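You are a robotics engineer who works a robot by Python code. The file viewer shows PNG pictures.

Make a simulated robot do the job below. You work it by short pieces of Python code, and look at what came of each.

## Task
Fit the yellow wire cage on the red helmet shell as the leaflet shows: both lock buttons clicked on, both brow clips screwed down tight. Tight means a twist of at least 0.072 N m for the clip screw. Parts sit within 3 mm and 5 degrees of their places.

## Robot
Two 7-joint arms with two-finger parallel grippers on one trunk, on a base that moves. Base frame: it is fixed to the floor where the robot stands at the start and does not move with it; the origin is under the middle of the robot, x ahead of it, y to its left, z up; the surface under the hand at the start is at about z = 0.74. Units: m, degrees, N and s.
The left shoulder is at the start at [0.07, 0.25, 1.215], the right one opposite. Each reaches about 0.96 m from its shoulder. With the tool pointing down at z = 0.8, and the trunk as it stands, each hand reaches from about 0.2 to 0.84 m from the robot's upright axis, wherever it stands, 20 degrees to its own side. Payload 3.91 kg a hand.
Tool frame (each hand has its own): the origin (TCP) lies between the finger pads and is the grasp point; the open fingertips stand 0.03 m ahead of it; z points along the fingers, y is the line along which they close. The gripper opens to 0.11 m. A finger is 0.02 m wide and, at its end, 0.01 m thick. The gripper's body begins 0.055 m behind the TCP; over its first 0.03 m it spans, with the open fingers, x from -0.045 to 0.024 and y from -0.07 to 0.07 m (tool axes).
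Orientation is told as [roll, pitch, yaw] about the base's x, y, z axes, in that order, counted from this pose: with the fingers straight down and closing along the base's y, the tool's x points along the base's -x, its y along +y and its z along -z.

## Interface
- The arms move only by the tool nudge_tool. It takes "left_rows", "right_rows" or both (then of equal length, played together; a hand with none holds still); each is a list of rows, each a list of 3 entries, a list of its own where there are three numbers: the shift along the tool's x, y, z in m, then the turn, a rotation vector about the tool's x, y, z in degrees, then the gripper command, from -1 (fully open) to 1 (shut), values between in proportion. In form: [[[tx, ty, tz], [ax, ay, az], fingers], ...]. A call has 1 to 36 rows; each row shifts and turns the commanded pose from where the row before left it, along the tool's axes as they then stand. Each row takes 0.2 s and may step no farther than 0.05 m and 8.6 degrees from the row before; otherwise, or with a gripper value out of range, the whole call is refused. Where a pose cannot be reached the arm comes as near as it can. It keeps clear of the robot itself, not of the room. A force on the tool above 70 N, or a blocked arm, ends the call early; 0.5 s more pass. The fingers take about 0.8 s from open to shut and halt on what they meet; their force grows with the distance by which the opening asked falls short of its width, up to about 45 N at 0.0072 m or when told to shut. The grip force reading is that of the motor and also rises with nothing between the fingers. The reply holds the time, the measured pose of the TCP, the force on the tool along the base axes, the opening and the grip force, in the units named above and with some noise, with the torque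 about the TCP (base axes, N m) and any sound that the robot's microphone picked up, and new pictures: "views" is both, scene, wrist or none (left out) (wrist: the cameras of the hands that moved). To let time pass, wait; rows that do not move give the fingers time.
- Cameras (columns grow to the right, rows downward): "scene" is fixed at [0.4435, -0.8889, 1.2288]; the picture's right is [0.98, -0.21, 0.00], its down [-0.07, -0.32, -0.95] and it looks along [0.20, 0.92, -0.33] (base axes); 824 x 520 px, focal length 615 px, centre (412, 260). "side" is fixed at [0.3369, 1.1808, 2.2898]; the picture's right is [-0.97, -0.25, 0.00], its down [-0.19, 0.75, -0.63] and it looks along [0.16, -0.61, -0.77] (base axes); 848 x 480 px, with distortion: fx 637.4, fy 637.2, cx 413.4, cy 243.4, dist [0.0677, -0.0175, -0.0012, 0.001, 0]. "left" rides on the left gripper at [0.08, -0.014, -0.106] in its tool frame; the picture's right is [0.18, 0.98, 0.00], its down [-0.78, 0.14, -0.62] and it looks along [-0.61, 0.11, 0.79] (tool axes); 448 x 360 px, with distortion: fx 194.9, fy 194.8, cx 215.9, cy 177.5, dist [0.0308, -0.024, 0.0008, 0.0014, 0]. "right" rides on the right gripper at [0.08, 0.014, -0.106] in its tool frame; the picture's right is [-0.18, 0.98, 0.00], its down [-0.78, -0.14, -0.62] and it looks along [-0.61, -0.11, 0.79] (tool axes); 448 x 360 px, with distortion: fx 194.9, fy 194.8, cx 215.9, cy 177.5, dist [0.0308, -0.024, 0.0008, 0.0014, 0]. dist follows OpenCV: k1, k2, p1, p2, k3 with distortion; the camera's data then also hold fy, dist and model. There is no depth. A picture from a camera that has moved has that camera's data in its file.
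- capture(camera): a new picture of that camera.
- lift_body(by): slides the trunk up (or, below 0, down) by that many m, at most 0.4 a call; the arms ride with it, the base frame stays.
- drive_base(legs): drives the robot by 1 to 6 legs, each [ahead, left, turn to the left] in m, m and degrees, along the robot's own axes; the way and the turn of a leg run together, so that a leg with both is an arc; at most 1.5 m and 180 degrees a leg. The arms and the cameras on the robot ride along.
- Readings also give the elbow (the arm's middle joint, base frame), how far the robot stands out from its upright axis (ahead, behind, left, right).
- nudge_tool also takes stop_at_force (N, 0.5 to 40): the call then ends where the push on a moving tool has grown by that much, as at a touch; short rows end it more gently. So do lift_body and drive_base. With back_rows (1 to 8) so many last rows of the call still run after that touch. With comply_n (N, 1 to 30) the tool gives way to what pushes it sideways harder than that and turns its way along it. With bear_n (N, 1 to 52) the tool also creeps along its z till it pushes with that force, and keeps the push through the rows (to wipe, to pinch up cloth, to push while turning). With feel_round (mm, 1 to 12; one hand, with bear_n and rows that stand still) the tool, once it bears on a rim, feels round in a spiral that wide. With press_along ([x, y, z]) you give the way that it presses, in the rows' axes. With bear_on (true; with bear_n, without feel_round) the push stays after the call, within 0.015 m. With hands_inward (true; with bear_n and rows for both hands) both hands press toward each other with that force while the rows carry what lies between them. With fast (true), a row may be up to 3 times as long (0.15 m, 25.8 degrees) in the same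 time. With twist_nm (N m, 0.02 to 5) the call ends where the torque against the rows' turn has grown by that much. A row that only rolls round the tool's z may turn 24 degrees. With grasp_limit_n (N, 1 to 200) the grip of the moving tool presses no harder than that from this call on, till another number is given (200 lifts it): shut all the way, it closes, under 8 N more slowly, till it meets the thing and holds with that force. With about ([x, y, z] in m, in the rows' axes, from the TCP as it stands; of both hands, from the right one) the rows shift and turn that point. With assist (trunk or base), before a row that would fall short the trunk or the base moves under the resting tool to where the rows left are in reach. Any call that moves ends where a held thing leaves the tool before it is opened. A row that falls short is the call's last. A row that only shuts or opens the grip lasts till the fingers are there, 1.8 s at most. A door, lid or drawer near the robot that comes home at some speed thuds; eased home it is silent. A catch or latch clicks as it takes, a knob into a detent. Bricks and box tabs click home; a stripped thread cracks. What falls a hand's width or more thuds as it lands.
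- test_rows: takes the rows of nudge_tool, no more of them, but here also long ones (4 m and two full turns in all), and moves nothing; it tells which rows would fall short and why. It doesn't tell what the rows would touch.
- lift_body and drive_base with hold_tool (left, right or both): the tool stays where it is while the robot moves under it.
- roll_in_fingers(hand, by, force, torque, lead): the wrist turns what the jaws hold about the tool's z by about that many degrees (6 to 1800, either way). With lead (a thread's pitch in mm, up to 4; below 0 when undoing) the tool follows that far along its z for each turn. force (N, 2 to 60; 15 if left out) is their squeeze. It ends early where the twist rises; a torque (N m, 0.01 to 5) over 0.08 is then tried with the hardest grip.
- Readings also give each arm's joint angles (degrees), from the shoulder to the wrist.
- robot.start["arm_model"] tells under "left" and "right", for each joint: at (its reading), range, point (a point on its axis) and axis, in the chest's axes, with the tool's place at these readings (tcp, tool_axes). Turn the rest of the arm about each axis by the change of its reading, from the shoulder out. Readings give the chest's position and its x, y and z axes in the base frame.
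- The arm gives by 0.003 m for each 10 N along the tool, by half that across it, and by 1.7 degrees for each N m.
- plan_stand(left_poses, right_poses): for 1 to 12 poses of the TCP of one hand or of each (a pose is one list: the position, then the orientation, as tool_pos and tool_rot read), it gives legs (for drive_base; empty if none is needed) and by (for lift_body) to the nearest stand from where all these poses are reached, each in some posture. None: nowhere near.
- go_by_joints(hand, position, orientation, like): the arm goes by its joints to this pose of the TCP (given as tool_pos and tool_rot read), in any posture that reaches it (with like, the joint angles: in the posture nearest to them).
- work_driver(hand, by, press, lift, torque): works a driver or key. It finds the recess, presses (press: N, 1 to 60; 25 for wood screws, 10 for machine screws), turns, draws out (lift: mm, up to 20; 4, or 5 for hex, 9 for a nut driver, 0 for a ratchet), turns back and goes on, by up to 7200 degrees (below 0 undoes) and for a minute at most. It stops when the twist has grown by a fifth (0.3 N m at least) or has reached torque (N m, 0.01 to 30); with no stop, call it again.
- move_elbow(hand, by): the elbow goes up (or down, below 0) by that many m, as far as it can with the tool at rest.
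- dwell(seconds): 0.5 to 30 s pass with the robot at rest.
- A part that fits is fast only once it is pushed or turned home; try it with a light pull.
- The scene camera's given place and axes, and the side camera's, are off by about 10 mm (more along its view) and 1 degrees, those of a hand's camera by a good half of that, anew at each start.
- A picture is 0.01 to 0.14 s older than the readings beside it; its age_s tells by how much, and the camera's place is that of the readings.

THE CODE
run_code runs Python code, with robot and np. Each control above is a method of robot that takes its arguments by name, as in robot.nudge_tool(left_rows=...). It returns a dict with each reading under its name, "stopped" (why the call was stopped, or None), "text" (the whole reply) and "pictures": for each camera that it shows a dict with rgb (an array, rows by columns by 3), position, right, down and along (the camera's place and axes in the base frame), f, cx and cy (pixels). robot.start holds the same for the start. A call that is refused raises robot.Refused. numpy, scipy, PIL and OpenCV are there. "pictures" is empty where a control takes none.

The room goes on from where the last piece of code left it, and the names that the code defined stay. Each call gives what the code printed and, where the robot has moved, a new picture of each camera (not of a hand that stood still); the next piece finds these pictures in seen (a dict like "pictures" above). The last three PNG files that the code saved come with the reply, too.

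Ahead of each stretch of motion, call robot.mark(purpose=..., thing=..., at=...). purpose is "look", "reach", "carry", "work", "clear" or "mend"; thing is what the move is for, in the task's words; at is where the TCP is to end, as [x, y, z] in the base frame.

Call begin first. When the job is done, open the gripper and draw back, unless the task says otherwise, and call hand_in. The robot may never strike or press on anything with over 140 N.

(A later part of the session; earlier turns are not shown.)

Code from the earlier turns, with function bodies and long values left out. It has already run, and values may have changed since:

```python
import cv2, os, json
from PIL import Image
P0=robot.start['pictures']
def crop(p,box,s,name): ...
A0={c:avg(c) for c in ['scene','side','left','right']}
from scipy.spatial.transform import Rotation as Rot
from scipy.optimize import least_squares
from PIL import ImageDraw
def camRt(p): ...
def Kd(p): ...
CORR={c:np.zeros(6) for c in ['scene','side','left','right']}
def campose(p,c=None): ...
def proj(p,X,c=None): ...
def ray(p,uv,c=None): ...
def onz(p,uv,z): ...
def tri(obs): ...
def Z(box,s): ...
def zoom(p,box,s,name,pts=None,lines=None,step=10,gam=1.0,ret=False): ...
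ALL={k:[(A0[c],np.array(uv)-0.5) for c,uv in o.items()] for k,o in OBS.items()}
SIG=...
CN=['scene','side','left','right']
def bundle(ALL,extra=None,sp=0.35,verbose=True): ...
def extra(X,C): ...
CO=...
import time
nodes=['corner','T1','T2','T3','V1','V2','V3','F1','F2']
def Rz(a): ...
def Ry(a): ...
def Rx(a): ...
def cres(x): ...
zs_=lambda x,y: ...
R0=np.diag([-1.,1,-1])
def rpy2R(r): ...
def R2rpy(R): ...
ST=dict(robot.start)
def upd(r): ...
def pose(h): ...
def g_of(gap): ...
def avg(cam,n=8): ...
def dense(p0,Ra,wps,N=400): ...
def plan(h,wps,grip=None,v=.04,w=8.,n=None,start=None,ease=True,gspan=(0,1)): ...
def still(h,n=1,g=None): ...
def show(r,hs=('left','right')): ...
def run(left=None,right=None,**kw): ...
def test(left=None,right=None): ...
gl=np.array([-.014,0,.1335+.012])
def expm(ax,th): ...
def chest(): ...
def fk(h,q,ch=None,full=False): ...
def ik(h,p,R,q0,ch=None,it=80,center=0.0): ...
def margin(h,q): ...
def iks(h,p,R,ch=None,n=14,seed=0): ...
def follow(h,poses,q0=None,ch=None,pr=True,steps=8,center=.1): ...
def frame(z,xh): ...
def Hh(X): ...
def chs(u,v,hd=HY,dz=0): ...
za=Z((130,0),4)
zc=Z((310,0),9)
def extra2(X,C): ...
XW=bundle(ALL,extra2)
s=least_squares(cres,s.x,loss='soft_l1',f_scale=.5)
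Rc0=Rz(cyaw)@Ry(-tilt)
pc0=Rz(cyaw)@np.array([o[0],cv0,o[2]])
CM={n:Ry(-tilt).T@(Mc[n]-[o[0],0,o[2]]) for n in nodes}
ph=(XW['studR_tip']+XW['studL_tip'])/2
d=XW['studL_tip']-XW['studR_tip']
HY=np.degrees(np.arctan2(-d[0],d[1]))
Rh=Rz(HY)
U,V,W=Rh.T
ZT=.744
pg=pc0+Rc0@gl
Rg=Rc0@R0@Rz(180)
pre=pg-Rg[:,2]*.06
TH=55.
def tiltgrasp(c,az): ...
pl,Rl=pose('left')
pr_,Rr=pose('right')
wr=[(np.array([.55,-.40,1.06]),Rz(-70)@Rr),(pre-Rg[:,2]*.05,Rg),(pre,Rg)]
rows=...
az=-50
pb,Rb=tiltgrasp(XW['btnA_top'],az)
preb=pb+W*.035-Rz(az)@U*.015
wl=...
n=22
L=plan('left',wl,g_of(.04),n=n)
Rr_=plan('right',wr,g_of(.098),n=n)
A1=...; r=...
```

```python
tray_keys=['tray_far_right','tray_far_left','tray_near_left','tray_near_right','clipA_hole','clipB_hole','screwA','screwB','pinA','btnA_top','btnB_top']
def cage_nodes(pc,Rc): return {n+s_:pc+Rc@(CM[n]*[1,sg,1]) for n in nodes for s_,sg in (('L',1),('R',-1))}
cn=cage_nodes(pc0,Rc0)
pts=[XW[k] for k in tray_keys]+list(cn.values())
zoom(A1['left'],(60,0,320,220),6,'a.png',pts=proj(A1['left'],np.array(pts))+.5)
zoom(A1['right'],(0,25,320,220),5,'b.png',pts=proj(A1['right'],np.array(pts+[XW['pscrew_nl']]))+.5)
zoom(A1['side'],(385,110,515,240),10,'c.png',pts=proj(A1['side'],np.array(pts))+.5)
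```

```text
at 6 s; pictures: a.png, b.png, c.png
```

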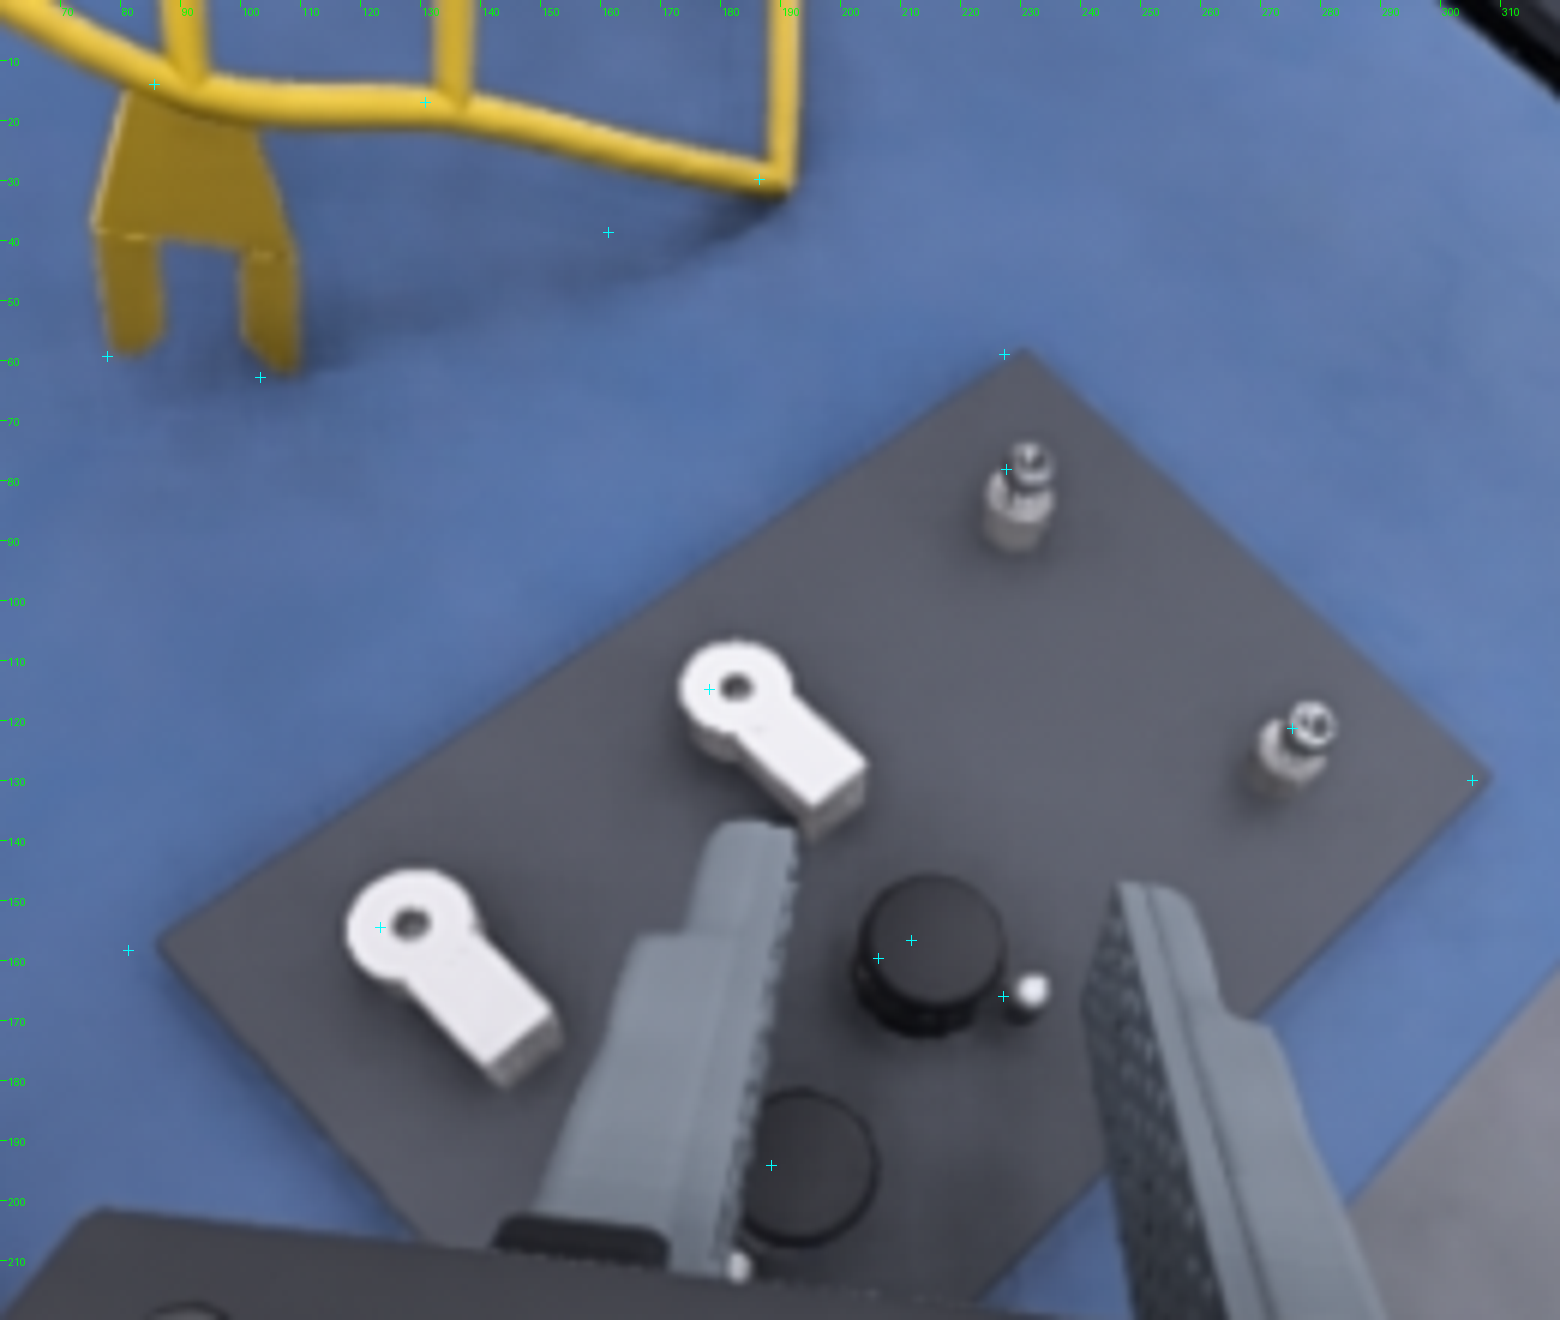

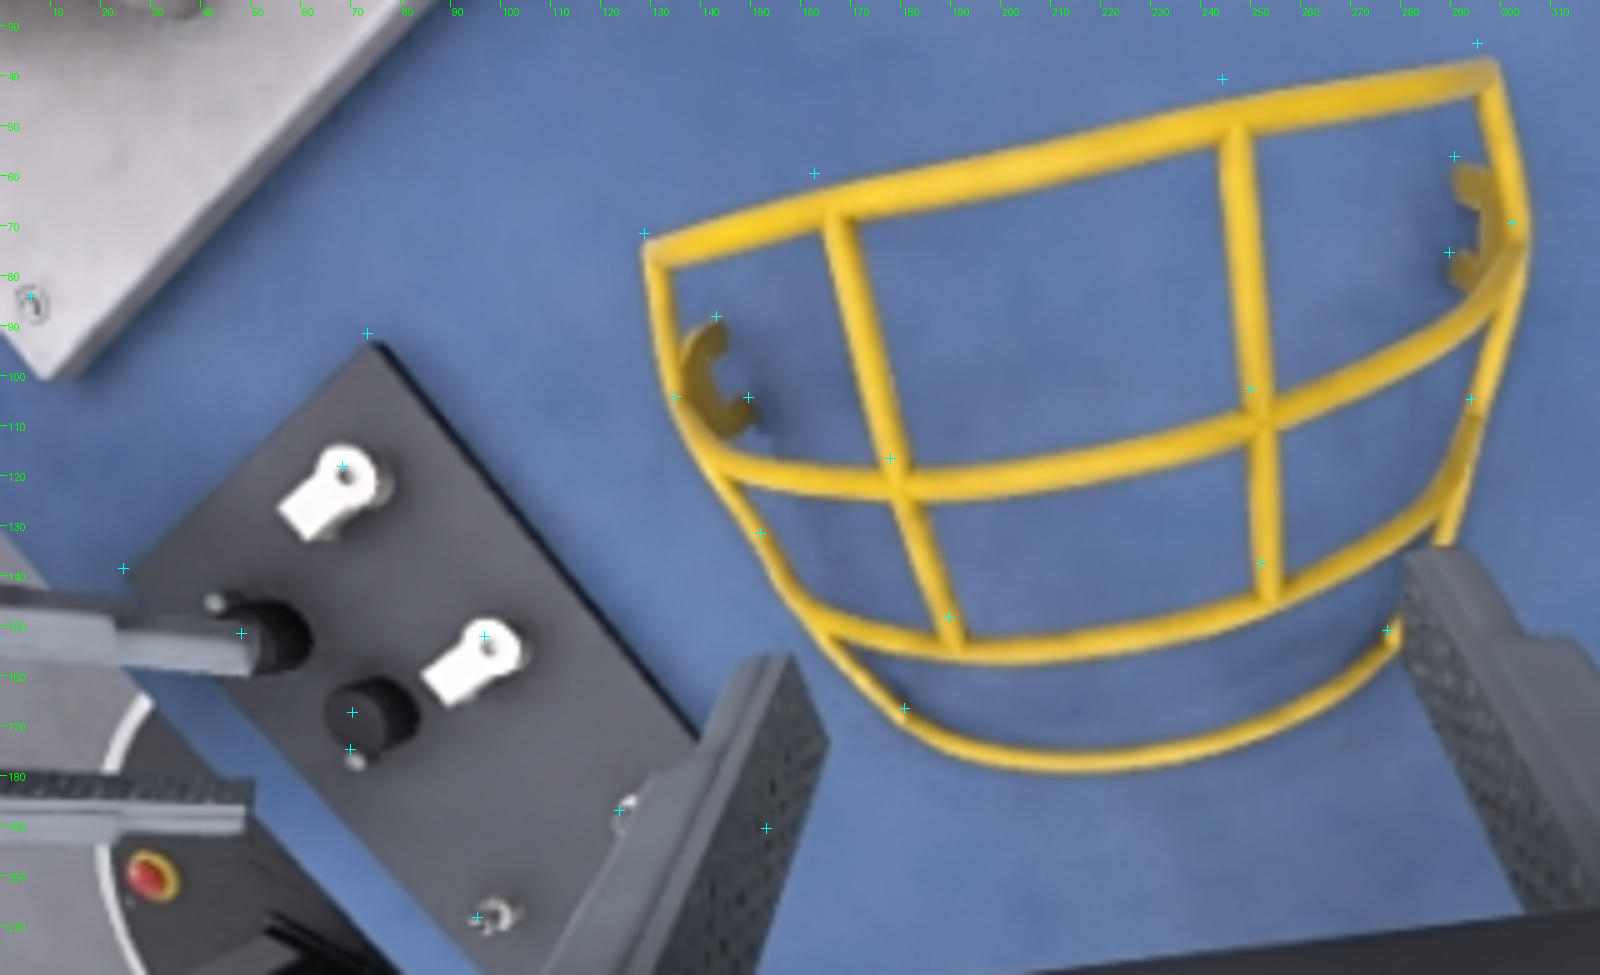

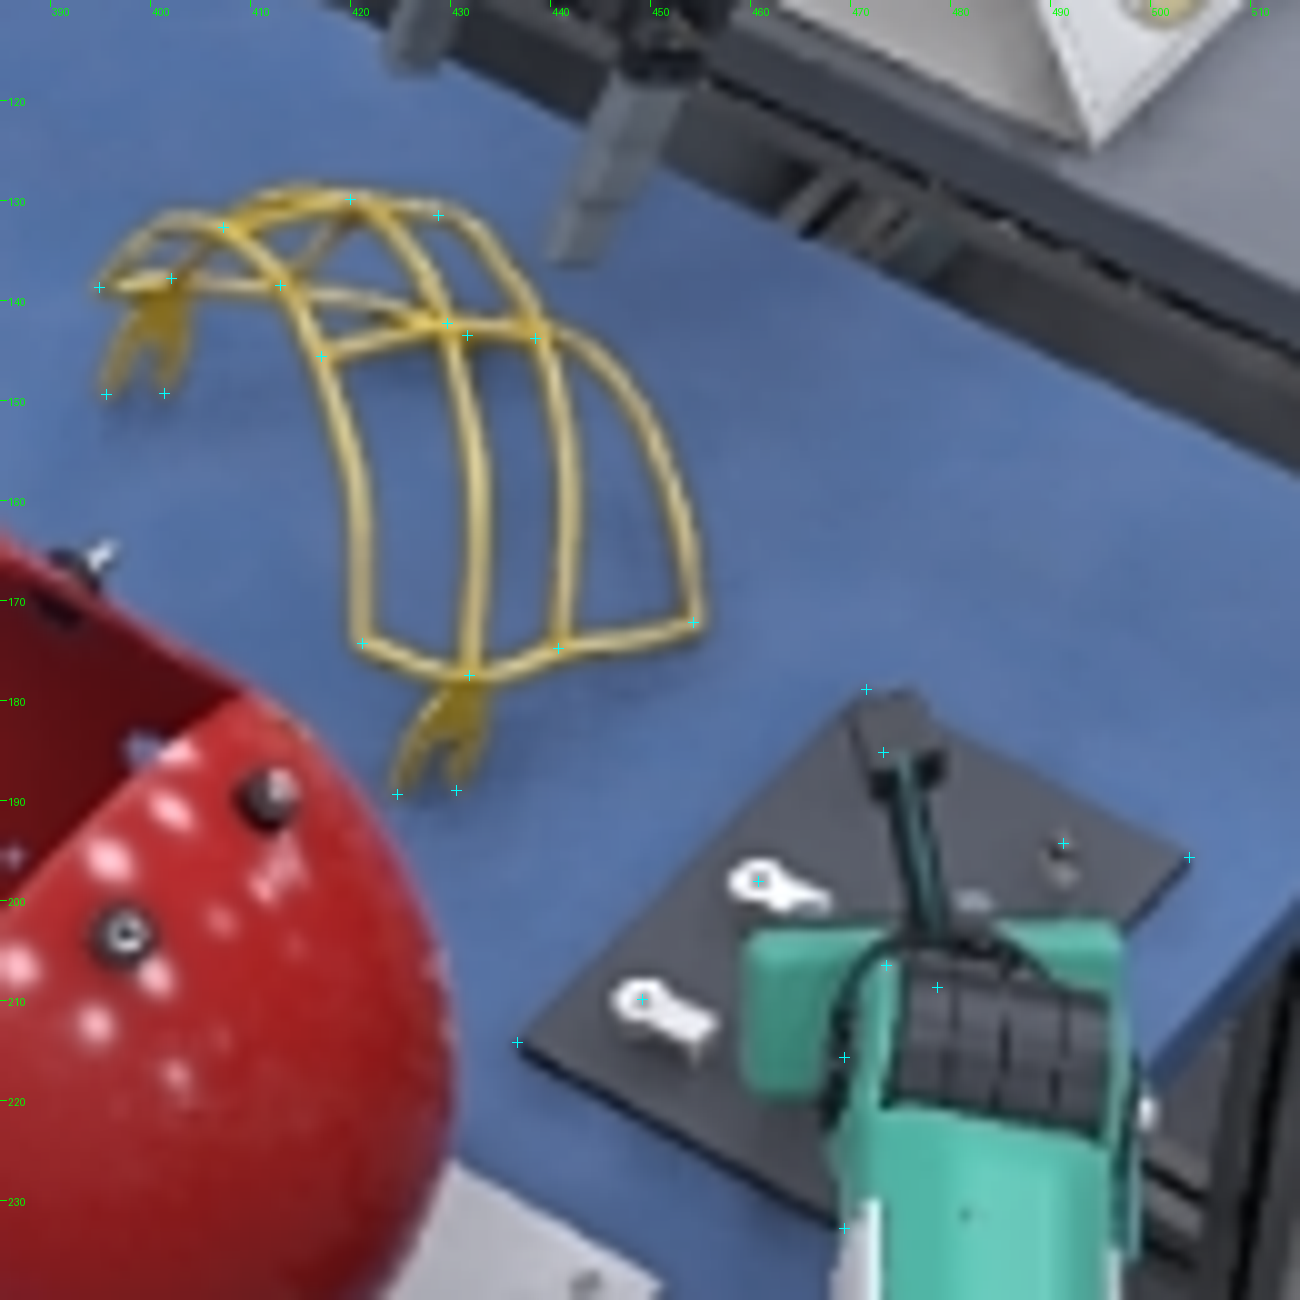

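```python
def add(k,pic,uv): ALL.setdefault(k,[]).append((pic,np.array(uv,float)-.5))
a=Z((60,0),6); b=Z((0,25),5); c_=Z((385,110),10)
for k,uv in dict(tray_far_right=(155,943),tray_near_right=(1026,346),tray_near_left=(1493,775),clipA_hole=(737,687),clipB_hole=(410,923),screwA=(1313,722),screwB=(1030,461),pinA=(1033,989),btnA_top=(933,940),btnB_top=(802,1165),cage0_cornerL=(781,181),cage0_T1L=(452,108),cage0_T2L=(187,95)).items(): add(k,A1['left'],a(*uv))
for k,uv in dict(tray_far_right=(374,342),clipA_hole=(489,648),clipB_hole=(346,476),pinA=(355,762),btnA_top=(355,722),pscrew_nl=(32,304),plate_nl=(44,379),cage0_V3L=(833,205),cage0_V2L=(900,487),cage0_V2R=(1262,421),cage0_T3R=(1488,73)).items(): add(k,A1['right'],b(*uv))
for k,uv in dict(tray_far_right=(519,1043),clipA_hole=(760,880),clipB_hole=(643,1001),cage0_cornerL=(697,625),cage0_T1L=(561,648),cage0_T2L=(470,677),cage0_V3L=(322,356),cage0_T3R=(101,287)).items(): add(k,A1['side'],c_(*uv))
for k,uv in dict(V1L=(956,648),V1R=(1271,598),V3R=(1233,117),T3L=(655,253)).items():
    ALL['cage0_'+k]=[(A0[c],np.array(u)-.5) for c,u in CO[k].items()]; add('cage0_'+k,A1['right'],b(*uv))
CAMT={'left':(np.array([0.08,-0.014,-0.106])),'right':np.array([0.08,0.014,-0.106])}
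def toolpose_of(pic,h):
    # tool pose from the picture's nominal camera pose
    Rc,tc=camRt(pic); Rt=Rc@CAMR[h].T; return tc-Rt@CAMT[h],Rt
def lookat(h):
    al=-CAMT[h]/np.linalg.norm(CAMT[h]); return al
CAMR={}
for h in ('left','right'):
    Rs=[rpy2R(robot.start[h+'_tool_rot']).T@camRt(P0[h])[0]]
    CAMR[h]=Rs[0]; print(h,CAMR[h].T,rpy2R(robot.start[h+'_tool_rot']).T@(P0[h]['position']-np.array(robot.start[h+'_tool_pos'])))
rr=[robot.capture(camera='left') for i in range(4)]; print([q['pictures']['left']['position'] for q in rr], rr[0].keys())
for h,gap in (('left',.04),('right',.098)):
    pt,Rt=toolpose_of(A1[h],h); print(pt,R2rpy(Rt))
    P=np.array([pt+Rt@[x,sg*gap/2,.03] for sg in (-1,1) for x in (.01,-.01)]); print(proj(A1[h],P)+.5)
    zoom(A1[h],(130,120,320,230),8,'a.png' if h=='left' else 'b.png',pts=proj(A1[h],P)+.5)
```

```text
left [[ 0.1811  0.9835  0.0003]
 [-0.774   0.1427 -0.6169]
 [-0.6067  0.1115  0.7871]] [ 0.0796 -0.0165 -0.1063]
right [[-0.177   0.9842 -0.0016]
 [-0.7761 -0.1406 -0.6147]
 [-0.6053 -0.1076  0.7887]] [ 0.0806  0.0153 -0.1051]
[array([ 0.5038, -0.1223,  0.9329]), array([ 0.5038, -0.1223,  0.9329]), array([ 0.5038, -0.1223,  0.9329]), array([ 0.5038, -0.1223,  0.9329])] dict_keys(['stopped', 'text', 'taken', 'pictures'])
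[ 0.5028 -0.1654  0.8065] [ -0.5872  55.0468 106.0688]
[[190.3902 135.5738]
 [187.994  157.9657]
 [242.2354 144.0046]
 [235.9945 165.1464]]
[ 0.6821 -0.3921  0.9284] [  -0.409   22.02  -138.263]
[[155.0424 149.5005]
 [163.4496 169.1158]
 [276.7213 128.9984]
 [276.5101 151.489 ]]
at 6 s; pictures: a.png, b.png
```

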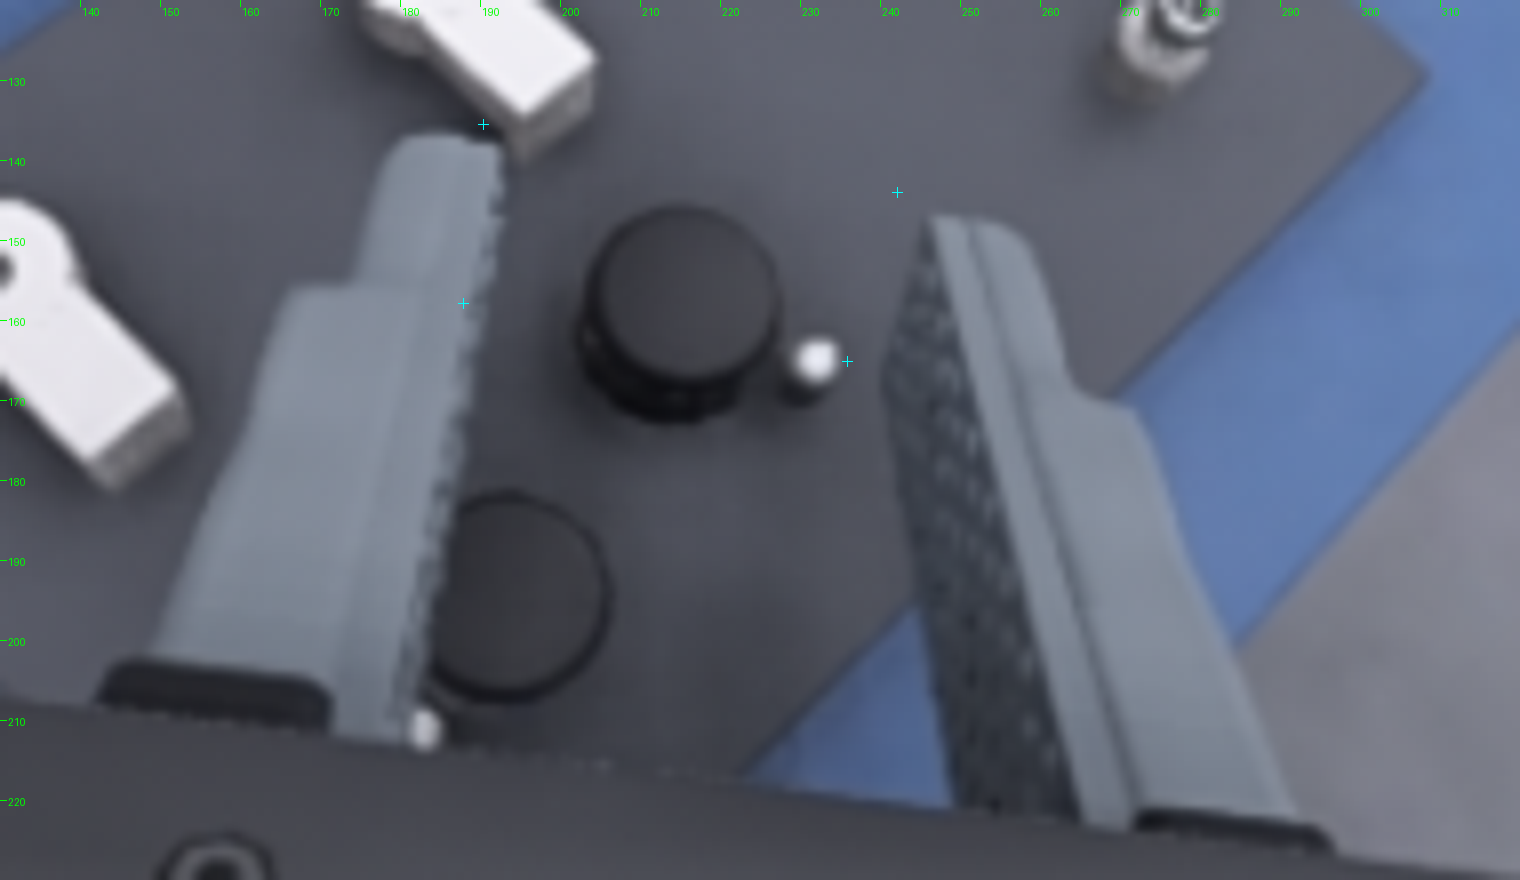

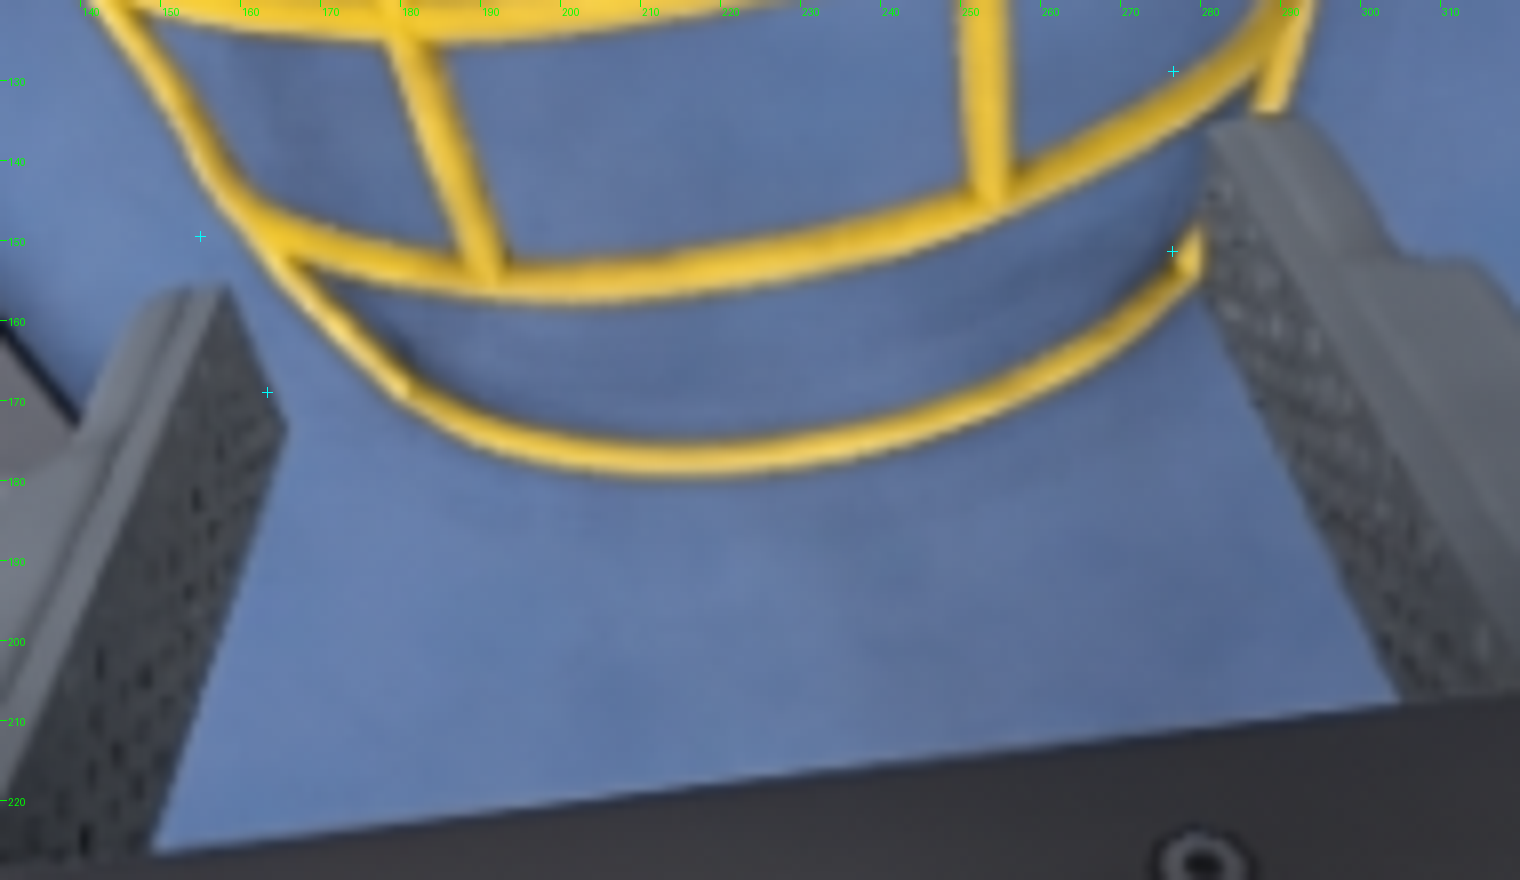

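```python
def mount(h,az=10.25,el=38.):
    sg=1 if h=='left' else -1; a=np.radians(az)*sg; e=np.radians(el)
    al=np.array([-np.sin(e)*np.cos(a),np.sin(e)*np.sin(a),np.cos(e)]); rt=np.array([np.sin(a),np.cos(a),0]); return np.array([rt,np.cross(al,rt),al]).T
for h in ('left','right'):
    CAMR[h]=mount(h); CAMT[h]=np.array([.08,-.0144 if h=='left' else .0144,-.106])
def apply_rows(p,R,rows):
    for t,a_,g in rows: p=p+R@np.array(t); R=R@Rot.from_rotvec(np.radians(a_)).as_matrix()
    return p,R
for h,rows in (('left',L),('right',Rr_)):
    p0_,Ra=toolpose_of(A0[h],h); p1_,Rb_=toolpose_of(A1[h],h); pe,Re=apply_rows(p0_,Ra,rows)
    print(h,'start',p0_,R2rpy(Ra),robot.start[h+'_tool_pos'],robot.start[h+'_tool_rot'])
    print('  now',p1_,R2rpy(Rb_),'expected',pe,R2rpy(Re),'read',ST[h+'_tool_pos'],ST[h+'_tool_rot'])
    pe,Re=apply_rows(p0_,R0,rows); print('  expected if start was level',pe,R2rpy(Re))
    print('  fk',fk(h,ST[h+'_joint angles'])[0],R2rpy(fk(h,ST[h+'_joint angles'])[1]))
```

```text
left start [0.564  0.0965 1.1692] [0.1004 0.1098 0.0844] [0.5635, 0.0983, 1.1688] [0.1, 0.2, -0.1]
  now [ 0.5021 -0.1654  0.8065] [ -0.3227  54.9584 106.3918] expected [ 0.5038 -0.1673  0.8072] [ -0.151   55.0254 106.6651] read [0.5035, -0.1657, 0.8068] [-0.1, 54.9, 106.4]
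  expected if start was level [ 0.5042 -0.1678  0.8075] [ -0.2849  55.1529 106.471 ]
  fk [ 0.5008 -0.1639  0.8098] [ -0.5708  54.9898 106.1649]
right start [ 0.4206 -0.3955  1.1169] [0.102  0.0496 0.1552] [0.4213, -0.3967, 1.1179] [0.0, 0.0, 0.1]
  now [ 0.6821 -0.392   0.9284] [  -0.2848   22.0701 -138.2039] expected [ 0.6828 -0.3902  0.9256] [  -0.1175   22.0604 -137.7085] read [0.6823, -0.3936, 0.929] [-0.1, 22.1, -138.0]
  expected if start was level [ 0.683  -0.3912  0.9258] [   0.       22.0287 -137.8195]
  fk [ 0.6795 -0.392   0.9321] [  -0.0802   22.1121 -137.9975]
at 6 s; pictures: none, as the robot has not moved
```

```python
zoom(A1['left'],(70,205,180,245),12,None).save('a.png')
im=Image.new('RGB',(1320,480*2)); im.paste(zoom(A1['left'],(70,205,180,245),12,None),(0,0)); im.paste(zoom(A1['left'],(275,228,385,268),12,None),(0,480)); im.save('a.png')
im=Image.new('RGB',(1320,480*2)); im.paste(zoom(A1['right'],(75,225,185,265),12,None),(0,0)); im.paste(zoom(A1['right'],(255,205,365,245),12,None),(0,480)); im.save('b.png')
```

```text
at 6 s; pictures: a.png, b.png
```

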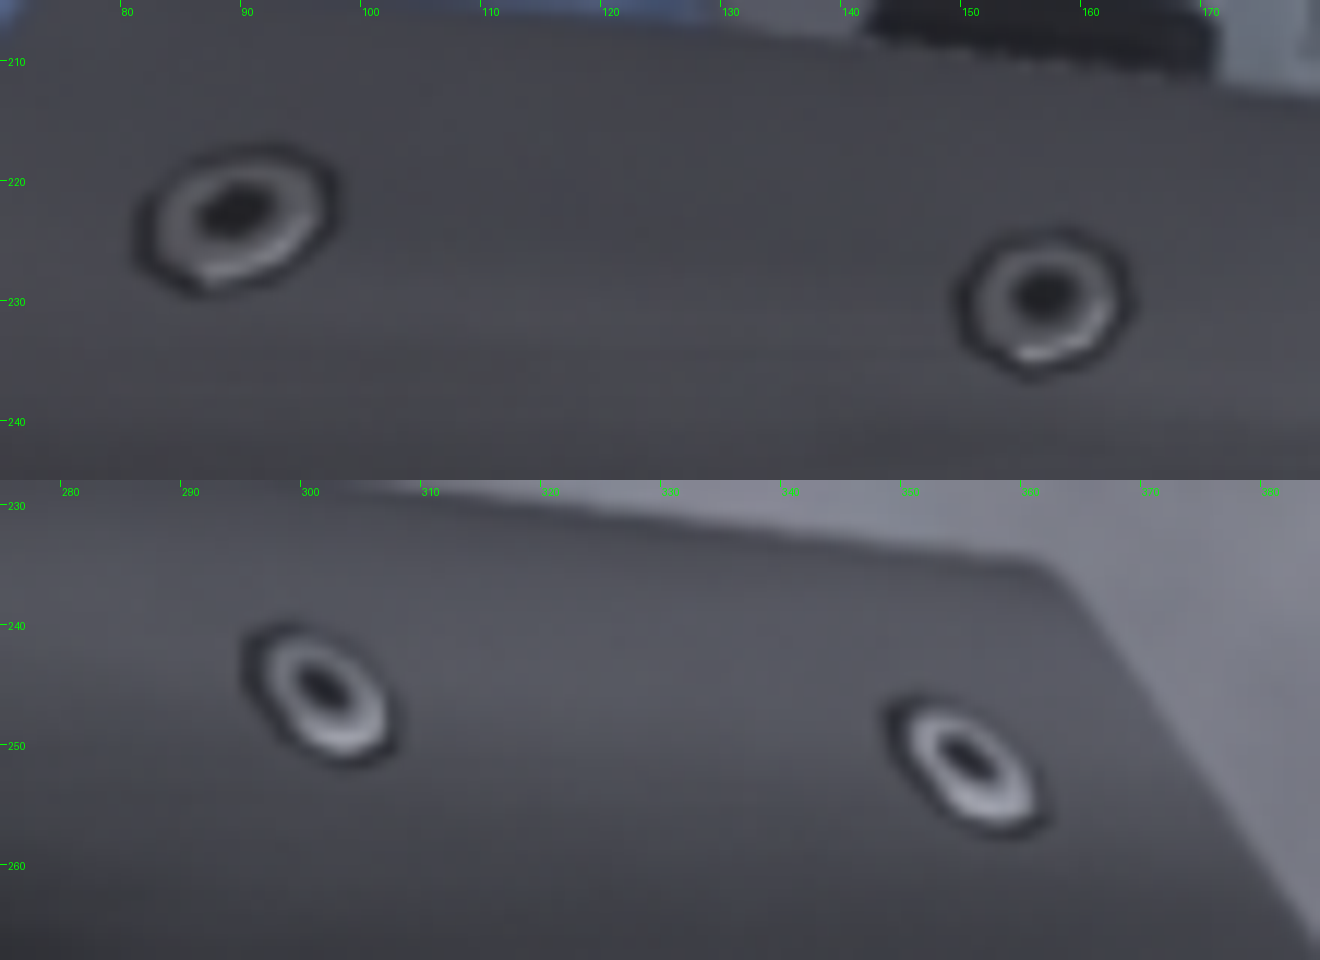

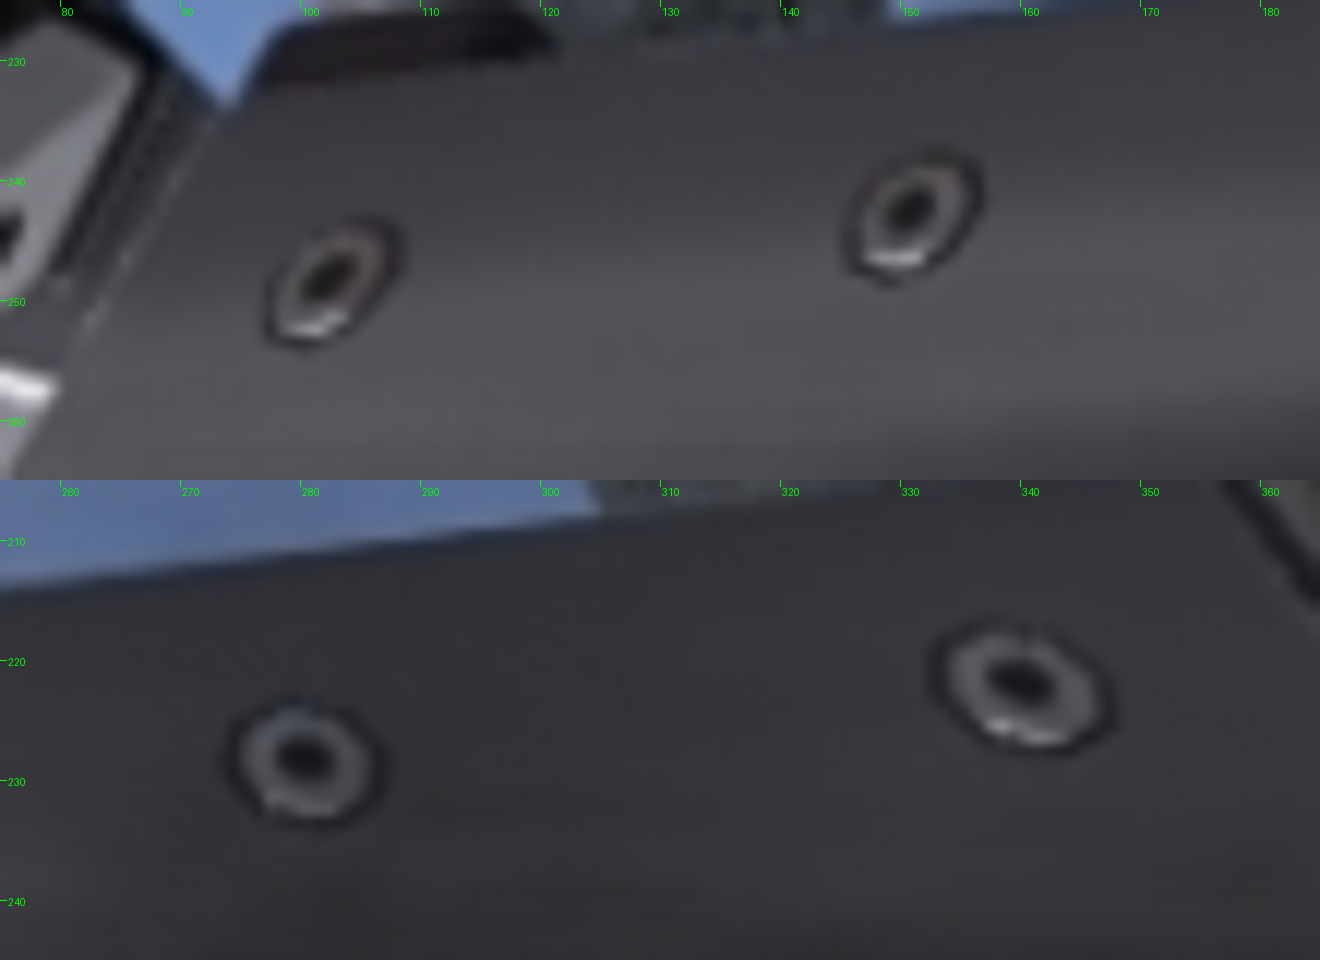

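```python
def projRt(R,t,p,X):
    K,d=Kd(p); Y=(np.atleast_2d(X)-t)@R
    x=Y[:,0]/Y[:,2]; y=Y[:,1]/Y[:,2]; r2=x*x+y*y; f=1+d[0]*r2+d[1]*r2*r2
    return np.stack([K[0,0]*(x*f+2*d[2]*x*y+d[3]*(r2+2*x*x))+K[0,2],K[1,1]*(y*f+d[2]*(r2+2*y*y)+2*d[3]*x*y)+K[1,2]],1)
def rv(v):
    th=np.linalg.norm(v); return np.eye(3) if th<1e-12 else expm(v/th,th)
def campose(p,c=None,e=None):
    if '_Rt' not in p: p['_Rt']=camRt(p)
    R,t=p['_Rt']
    if c is None: c=CORR[p['name']]
    if e is None: e=p.get('e')
    if e is not None: R=rv(e[:3])@R; t=t+e[3:]
    return R@rv(c[:3]), t+R@c[3:6]
def toolpose_of(pic,h=None):
    h=pic['name']; Rc,tc=campose(pic,np.zeros(6)); Rt=Rc@CAMR[h].T; return tc-Rt@CAMT[h],Rt
def camtool(h,c=None):
    c=CORR[h] if c is None else c; return CAMR[h]@rv(c[:3]),CAMT[h]+CAMR[h]@c[3:]
def projT(h,X): R,t=camtool(h); return projRt(R,t,A0[h],X)+.5
SCR={'left':np.array([[70+236/12,205+211/12],[70+1044/12,205+295/12],[275+322/12,228+(689-480)/12],[275+968/12,228+(761-480)/12]])-.5,
     'right':np.array([[75+331/12,225+277/12],[75+911/12,225+210/12],[255+306/12,205+(759-480)/12],[255+1021/12,205+(682-480)/12]])-.5}
z8=Z((130,120),8)
PAD=[('left',1,1,.04,z8(931,215)),('left',-1,1,.04,z8(881,375)),('left',1,-1,.04,z8(501,145)),
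     ('right',1,-1,.098,z8(229,286)),('right',-1,-1,.098,z8(289,430)),('right',1,1,.098,z8(1206,122))]
KN=[]  # fingertip points in tool frame seen by fixed cams: (fixedpic, handpic, toolpoint, uv)
KN.append((A0['scene'],A0['right'],[0,-.065,.03],np.array(za(472,1001))-.5))
KN.append((A0['scene'],A0['right'],[-.0095,.055,.03],np.array(za(534,830))-.5))
KN.append((A0['scene'],A0['left'],[0,-.065,.03],np.array(zc(401,943))-.5))
KN.append((A0['scene'],A0['left'],[.0095,.055,.03],np.array(zc(261,881))-.5))
KN.append((A0['side'],A0['right'],[0,.065,.03],np.array(Z((400,0),6)(726,618))-.5))
GP=np.array([.0245,.025,.048,-.0635,.0095,0.0,.03]) # screw x,y1,y2,z, pad half width, pad gap offset, tip z
def bundle(extra=None,sp=0.35,verbose=True,only=None):
    global GP
    names=list(ALL); idx={k:i for i,k in enumerate(names)}
    X0=np.array([XW[k] if k in XW else tri(ALL[k])[0] for k in names])
    pics={}
    for k in names:
        for p_,uv in ALL[k]: pics.setdefault(id(p_),[p_,[],[]]); pics[id(p_)][1].append(idx[k]); pics[id(p_)][2].append(uv)
    pics=list(pics.values()); hp=[q[0] for q in pics if q[0]['name'] in ('left','right')]
    for q in KN:
        if not any(q[1] is h_ for h_ in hp): hp.append(q[1])
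    nh=len(hp); o1=24+7; o2=o1+6*nh
    def res(x):
        C={c:x[6*i:6*i+6] for i,c in enumerate(CN)}; g=x[24:o1]; E={id(p_):x[o1+6*i:o1+6*i+6] for i,p_ in enumerate(hp)}; XX=x[o2:].reshape(-1,3); r=[]
        for p_,ii,uv in pics:
            R,t=campose(p_,C[p_['name']],E.get(id(p_))); r.append(((projRt(R,t,p_,XX[ii])-np.array(uv))/sp).ravel())
        for c in CN:
            a_,b_,d=SIG[c]; r.append(C[c]/np.array([a_,a_,a_,b_,b_,d]))
        for e in E.values(): r.append(e/np.array([.0017]*3+[.0007]*3))
        for h in ('left','right'):
            R,t=camtool(h,C[h]); r.append(((projRt(R,t,A0[h],np.array([[g[0],y,g[3]] for y in (-g[2],-g[1],g[1],g[2])]))-SCR[h])/.25).ravel())
            for hh,sx,sy,gap,uv in PAD:
                if hh==h: r.append((projRt(R,t,A0[h],np.array([sx*g[4],sy*(gap/2+g[5]),g[6]]))[0]-np.array(uv)+.5)/.5)
        r.append((g-[.0245,.025,.048,-.0635,.0095,0,.03])/[.001,.01,.01,.01,.0006,.0004,.0005])
        for fp,hp_,Xt,uv in KN:
            h=hp_['name']; Rc,tc=campose(hp_,np.zeros(6),E[id(hp_)]); Rt=Rc@CAMR[h].T; Xw=tc+Rt@(np.array(Xt)-CAMT[h])
            R,t=campose(fp,C[fp['name']]); r.append((projRt(R,t,fp,Xw)[0]-uv)/.7)
        if extra: r.append(np.array(extra(dict(zip(names,XX)),C)).ravel())
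        return np.concatenate(r)
    x0=np.concatenate([CORR[c] for c in CN]+[GP]+[p_.get('e',np.zeros(6)) for p_ in hp]+[X0.ravel()])
    s=least_squares(res,x0,loss='soft_l1',f_scale=2,x_scale=0.01,max_nfev=30)
    for i,c in enumerate(CN): CORR[c]=s.x[6*i:6*i+6]
    GP=s.x[24:o1]
    for i,p_ in enumerate(hp): p_['e']=s.x[o1+6*i:o1+6*i+6]
    sd=np.sqrt(np.diag(np.linalg.pinv(s.jac.T@s.jac)))
    XW.update(dict(zip(names,s.x[o2:].reshape(-1,3))))
    if verbose:
        for i,c in enumerate(CN): print(c,np.degrees(CORR[c][:3]).round(2),(CORR[c][3:]*1000).round(1),'sd',np.degrees(sd[6*i:6*i+3]).round(2),(sd[6*i+3:6*i+6]*1e3).round(1))
        print('GP',GP)
        for p_ in hp: print(' e',p_['name'],np.degrees(p_['e'][:3]).round(2),(p_['e'][3:]*1e3).round(1))
        for j,k in enumerate(names):
            if only is None or any(o_ in k for o_ in only): print(k,XW[k],(sd[o2+3*j:o2+3*j+3]*1000).round(1),np.concatenate([proj(o[0],XW[k])-o[1] for o in ALL[k]]).round(1))
t0=time.time(); bundle(extra); print(time.time()-t0)
for h in ('left','right'): print(h,projT(h,np.array([[GP[0],y,GP[3]] for y in (-GP[2],-GP[1],GP[1],GP[2])]))-.5-SCR[h])
for hh,sx,sy,gap,uv in PAD: print(projT(hh,np.array([sx*GP[4],sy*(gap/2+GP[5]),GP[6]]))-uv)
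```

```text
scene [-0.99  0.28 -0.03] [ 4.4 -1.2 -7.7] sd [0.09 0.09 0.08] [1.3 1.2 1.4]
side [-0.58 -0.56 -0.06] [ 5.7 -1.9  8.3] sd [0.11 0.11 0.12] [3.9 3.6 4.6]
left [ 0.07 -0.03  0.17] [-1.   0.3  3.3] sd [0.11 0.1  0.06] [0.3 0.4 0.6]
right [-0.31  0.2   0.08] [-3.2 -1.8 -4.7] sd [0.11 0.09 0.07] [0.2 0.4 0.7]
GP [ 0.0235  0.0247  0.0449 -0.0643  0.0095  0.0005  0.0295]
 e left [0.03 0.05 0.03] [-0.3  0.2 -0.3]
 e right [ 0.02 -0.02 -0.16] [0.3 0.2 0.2]
 e left [ 0.03 -0.03 -0.08] [-0.1  0.4  0.3]
 e right [-0.06  0.01  0.16] [ 0.1 -0.8 -0.3]
tray_far_right [ 0.6204 -0.151   0.7452] [0.6 0.6 0.9] [ 0.1  0.  -0.2  0.7 -0.2  0.1  0.1  0.2 -0.4  0.3 -0.3 -0.2]
tray_far_left [ 0.5024 -0.1009  0.7452] [0.7 0.8 0.9] [ 0.1  0.  -0.1 -0.1  0.2  0. ]
tray_near_left [ 0.4255 -0.2836  0.7451] [0.6 0.7 0.8] [ 0.1 -0.1 -0.1  0.  -0.1 -0.2  0.1  0.1]
tray_near_right [ 0.5435 -0.3332  0.7454] [0.6 0.7 0.9] [-0.4  0.1 -0.6  0.8 -0.   0.7  0.2 -0.  -0.1  0.4]
plate_nl [ 0.5529 -0.0608  0.7486] [0.7 0.8 1. ] [-0.1 -0.3 -0.1 -0.   0.3 -0.   0.4 -0.1]
plate_fl [0.6571 0.1857 0.7486] [1.1 1.1 1. ] [-0.1 -0.  -0.   0.1]
pscrew_nl [ 0.5735 -0.0525  0.7516] [0.7 0.8 1. ] [ 0.1  0.   0.  -0.1 -0.1  0.1 -0.2  0.1]
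pscrew_fl [0.6649 0.1646 0.7517] [1.  1.1 1. ] [ 0.2  0.1 -0.3 -0.3 -0.1 -0.1]
clipA_hole [ 0.5577 -0.2264  0.758 ] [0.6 0.6 0.8] [ 0.  -0.1 -0.1 -0.2 -0.1 -0.2 -0.2 -0.   0.1  0.1 -0.   0.2]
clipB_hole [ 0.583  -0.1668  0.758 ] [0.6 0.6 0.8] [ 0.  -0.1  0.1  0.  -0.1 -0.1 -0.1  0.1  0.1  0.3 -0.  -0.1]
screwA [ 0.4654 -0.264   0.7618] [0.6 0.7 0.8] [0.2 0.5 1.2 1.2 0.5 0.2 0.3 0.1]
screwB [ 0.5299 -0.2906  0.7617] [0.6 0.7 0.8] [ 0.1  0.1  1.1  1.1 -0.7 -0.3  0.1 -0.3 -0.   0.3]
pinA [ 0.4927 -0.1994  0.7546] [0.6 0.6 0.9] [-0.2  0.1 -0.1  0.2 -0.5 -0.5 -0.4  0.1 -0.3  0.  -0.2 -0.2]
postR [0.6553 0.0057 1.0114] [0.7 0.7 0.9] [-0.   0.2  0.2  0.1  0.2 -0.4]
postL [0.6814 0.0657 1.0109] [0.8 0.8 0.9] [ 0.1  0.1  0.3  0.   0.3 -0.4]
studR_tip [ 0.7424 -0.1238  0.9586] [0.7 0.8 0.8] [-0.2  0.1 -0.3  0.3 -0.2  0.5]
studL_tip [0.8357 0.0929 0.9587] [1.5 1.1 1.7] [-0.1  0.1  0.1  0.2]
cage0_cornerL [ 0.6068 -0.3522  0.7417] [0.6 0.7 0.9] [-0.  -0.   0.3 -0.2 -0.3 -0.3 -0.1 -0.1 -0.2 -0.1]
cage0_T1L [ 0.6415 -0.2953  0.776 ] [0.6 0.7 0.9] [ 0.4 -0.3  0.5 -0.3 -0.2 -0.7  0.2 -0.2 -0.2  0.2]
cage0_T2L [ 0.664  -0.2627  0.7887] [0.6 0.6 0.8] [-0.  -0.   0.5 -0.2 -0.4 -0.2 -0.  -0.2  0.   0.2]
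cage0_V3L [ 0.7258 -0.3071  0.8763] [0.6 0.6 0.8] [ 0.5  0.1  0.4  0.1  0.  -0.1 -0.1  0.2 -0.1  0. ]
cage0_V2L [ 0.691  -0.338   0.8696] [0.6 0.6 0.9] [ 0.1 -0.1 -0.3 -0.4 -0.1 -0. ]
cage0_V2R [ 0.737  -0.3888  0.8706] [0.7 0.7 0.9] [ 0.2 -0.  -0.4 -0.  -0.2  0. ]
cage0_F1R [ 0.8125 -0.4213  0.7379] [0.9 0.9 1.1] [ 0.2 -0.1  0.3 -0.8  0.1 -0.2]
cage0_F2R [ 0.8294 -0.4058  0.7465] [1.  0.9 1.1] [ 0.2 -0.1  0.1 -0.5  0.1  0. ]
cage0_T3R [ 0.8262 -0.3922  0.8092] [0.8 0.7 1. ] [-0.2  0.2 -0.3  0.7 -0.2  0.1 -0.1  0.  -0.1 -0. ]
btnA_top [ 0.5102 -0.1981  0.7602] [0.6 0.6 0.9] [-0.   0.2  0.1  0.6  0.7  0.1  0.2  0.2  0.3 -0.2  0.1 -0. ]
btnB_top [ 0.5145 -0.1566  0.7603] [0.6 0.6 1. ] [-0.6  0.3 -0.1  0.4  0.6 -0.2 -0.2 -0.2]
cage0_V1L [ 0.666  -0.3617  0.8503] [0.6 0.7 0.9] [-0.4 -0.4 -0.3 -0.5  0.5 -0.3]
cage0_V1R [ 0.7116 -0.4125  0.8504] [0.7 0.7 0.9] [-0.2  0.1  0.1  0.2  0.2 -0.1]
cage0_V3R [ 0.7719 -0.3576  0.8766] [0.7 0.7 0.9] [-0.4  0.   0.2 -0.1]
cage0_T3L [ 0.6971 -0.2499  0.8093] [0.7 0.7 1. ] [ 0.  -0.   0.   0.1  0.2  0.   0.  -0. ]
6.077504873275757
left [[ 0.0446  0.08  ]
 [-0.0706 -0.0007]
 [ 0.0286 -0.0532]
 [ 0.0045 -0.064 ]]
right [[-0.0444  0.0851]
 [ 0.0235  0.0604]
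 [-0.0986 -0.1029]
 [ 0.0206 -0.0043]]
[[-0.2662 -0.164 ]]
[[-0.1843 -0.099 ]]
[[0.3069 0.1071]]
[[-0.1296 -0.4752]]
[[ 0.0973 -0.3529]]
[[0.3851 0.1853]]
at 6 s; pictures: none, as the robot has not moved
```

```python
COB={k:[(A0[c],np.array(uv)-.5) for c,uv in o.items()] for k,o in CO.items()}
for k in list(COB):
    if 'cage0_'+k in ALL: COB[k]=ALL['cage0_'+k]
COB['cornerR']=COB['cornerR']+[(A1['right'],np.array(b(1397,640))-.5)]
def cres(x):
    yaw,v0=x[:2]; M=x[2:].reshape(-1,3); R=Rz(yaw); r=[]
    for n,m in zip(nodes,M):
        for s_,sg in (('L',1),('R',-1)):
            X=R@np.array([m[0],v0+sg*m[1],m[2]])
            for p_,uv in COB[n+s_]: r.append(proj(p_,X)-uv)
    return np.concatenate(r)
s=least_squares(cres,s.x,loss='soft_l1',f_scale=.5); print(s.x[:2],np.abs(s.fun).max(),s.fun.std())
Mc=dict(zip(nodes,s.x[2:].reshape(-1,3))); cyaw,cv0=s.x[:2]
o=(Mc['F1']+Mc['F2'])/2; d=Mc['F2']-Mc['F1']; tilt=np.degrees(np.arctan2(d[2],d[0])); print('tilt',tilt)
Rc0=Rz(cyaw)@Ry(-tilt); pc0=Rz(cyaw)@np.array([o[0],cv0,o[2]])
CM={n:Ry(-tilt).T@(Mc[n]-[o[0],0,o[2]]) for n in nodes}
for n in nodes: print(n,CM[n])
def onplane(pic,uv,p0,n):
    t,v=ray(pic,np.array(uv)-.5); return t+v*((p0-t)@n)/(v@n)
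def ortho(pic,p0,ex,ey,xr,yr,res,name=None,grid=.005,gam=1.):
    xs=np.arange(xr[0],xr[1],res); ys=np.arange(yr[1],yr[0],-res); XX,YY=np.meshgrid(xs,ys)
    uv=proj(pic,p0+XX.reshape(-1,1)*ex+YY.reshape(-1,1)*ey).reshape(len(ys),len(xs),2).astype(np.float32)
    rgb=pic['rgb'] if gam==1 else (255*(pic['rgb']/255.)**gam).astype(np.uint8)
    im=Image.fromarray(cv2.remap(rgb,uv[...,0],uv[...,1],cv2.INTER_CUBIC)); d=ImageDraw.Draw(im)
    for x in np.arange(np.ceil(xr[0]/grid),xr[1]/grid)*grid:
        X=(x-xr[0])/res; d.text((X+2,2),'%d'%round(x*1000),fill=(0,255,0))
        for y in np.arange(np.ceil(yr[0]/grid),yr[1]/grid)*grid:
            Y=(yr[1]-y)/res; k=6 if abs(x)+abs(y)<1e-9 else 2; d.line([(X-k,Y),(X+k,Y)],fill=(0,255,0)); d.line([(X,Y-k),(X,Y+k)],fill=(0,255,0))
    for y in np.arange(np.ceil(yr[0]/grid),yr[1]/grid)*grid: d.text((2,(yr[1]-y)/res+2),'%d'%round(y*1000),fill=(0,255,0))
    if name: im.save(name)
    return im
def cat(ims,name,vert=False):
    if vert: o=Image.new('RGB',(max(i.width for i in ims),sum(i.height for i in ims)))
    else: o=Image.new('RGB',(sum(i.width for i in ims),max(i.height for i in ims)))
    x=0
    for i in ims: o.paste(i,(0,x) if vert else (x,0)); x+=i.height if vert else i.width
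    o.save(name)
cat([ortho(pic,pc0+Rc0@[0,.1088,0],Rc0[:,0],Rc0[:,2],(-.03,.03),(-.01,.06),.0001) for pic in (A1['left'],A0['left'])],'a.png')
ortho(A1['left'],XW['btnA_top'],U,V,(-.03,.03),(-.03,.06),.0001,'b.png',gam=.6)
ph=(XW['studR_tip']+XW['studL_tip'])/2; d=XW['studL_tip']-XW['studR_tip']; HY=np.degrees(np.arctan2(-d[0],d[1])); Rh=Rz(HY); U,V,W=Rh.T; print(ph,HY,np.linalg.norm(d))
cat([ortho(A0['scene'],ph-V*.107,U,W,(-.03,.03),(-.03,.03),.0001,gam=.7),ortho(A0['side'],ph+V*.105,U,V,(-.03,.03),(-.03,.03),.0001,gam=.7)],'c.png')
```

```text
[42.3405 -0.75  ] 2.9502816667936997 0.4476008239023334
tilt 21.848583349450706
corner [-0.109   0.0813  0.0431]
T1 [-0.0368  0.1     0.0515]
T2 [0.0033 0.1084 0.0488]
T3 [0.0415 0.0961 0.0555]
V1 [-0.0345  0.0341  0.1303]
V2 [0.005  0.0341 0.136 ]
V3 [0.0507 0.0342 0.1242]
F1 [-0.0121  0.1083 -0.    ]
F2 [ 0.0121  0.1085 -0.    ]
[ 0.789  -0.0155  0.9586] -23.283643015007474 0.2359300896896977
at 6 s; pictures: a.png, b.png, c.png
```

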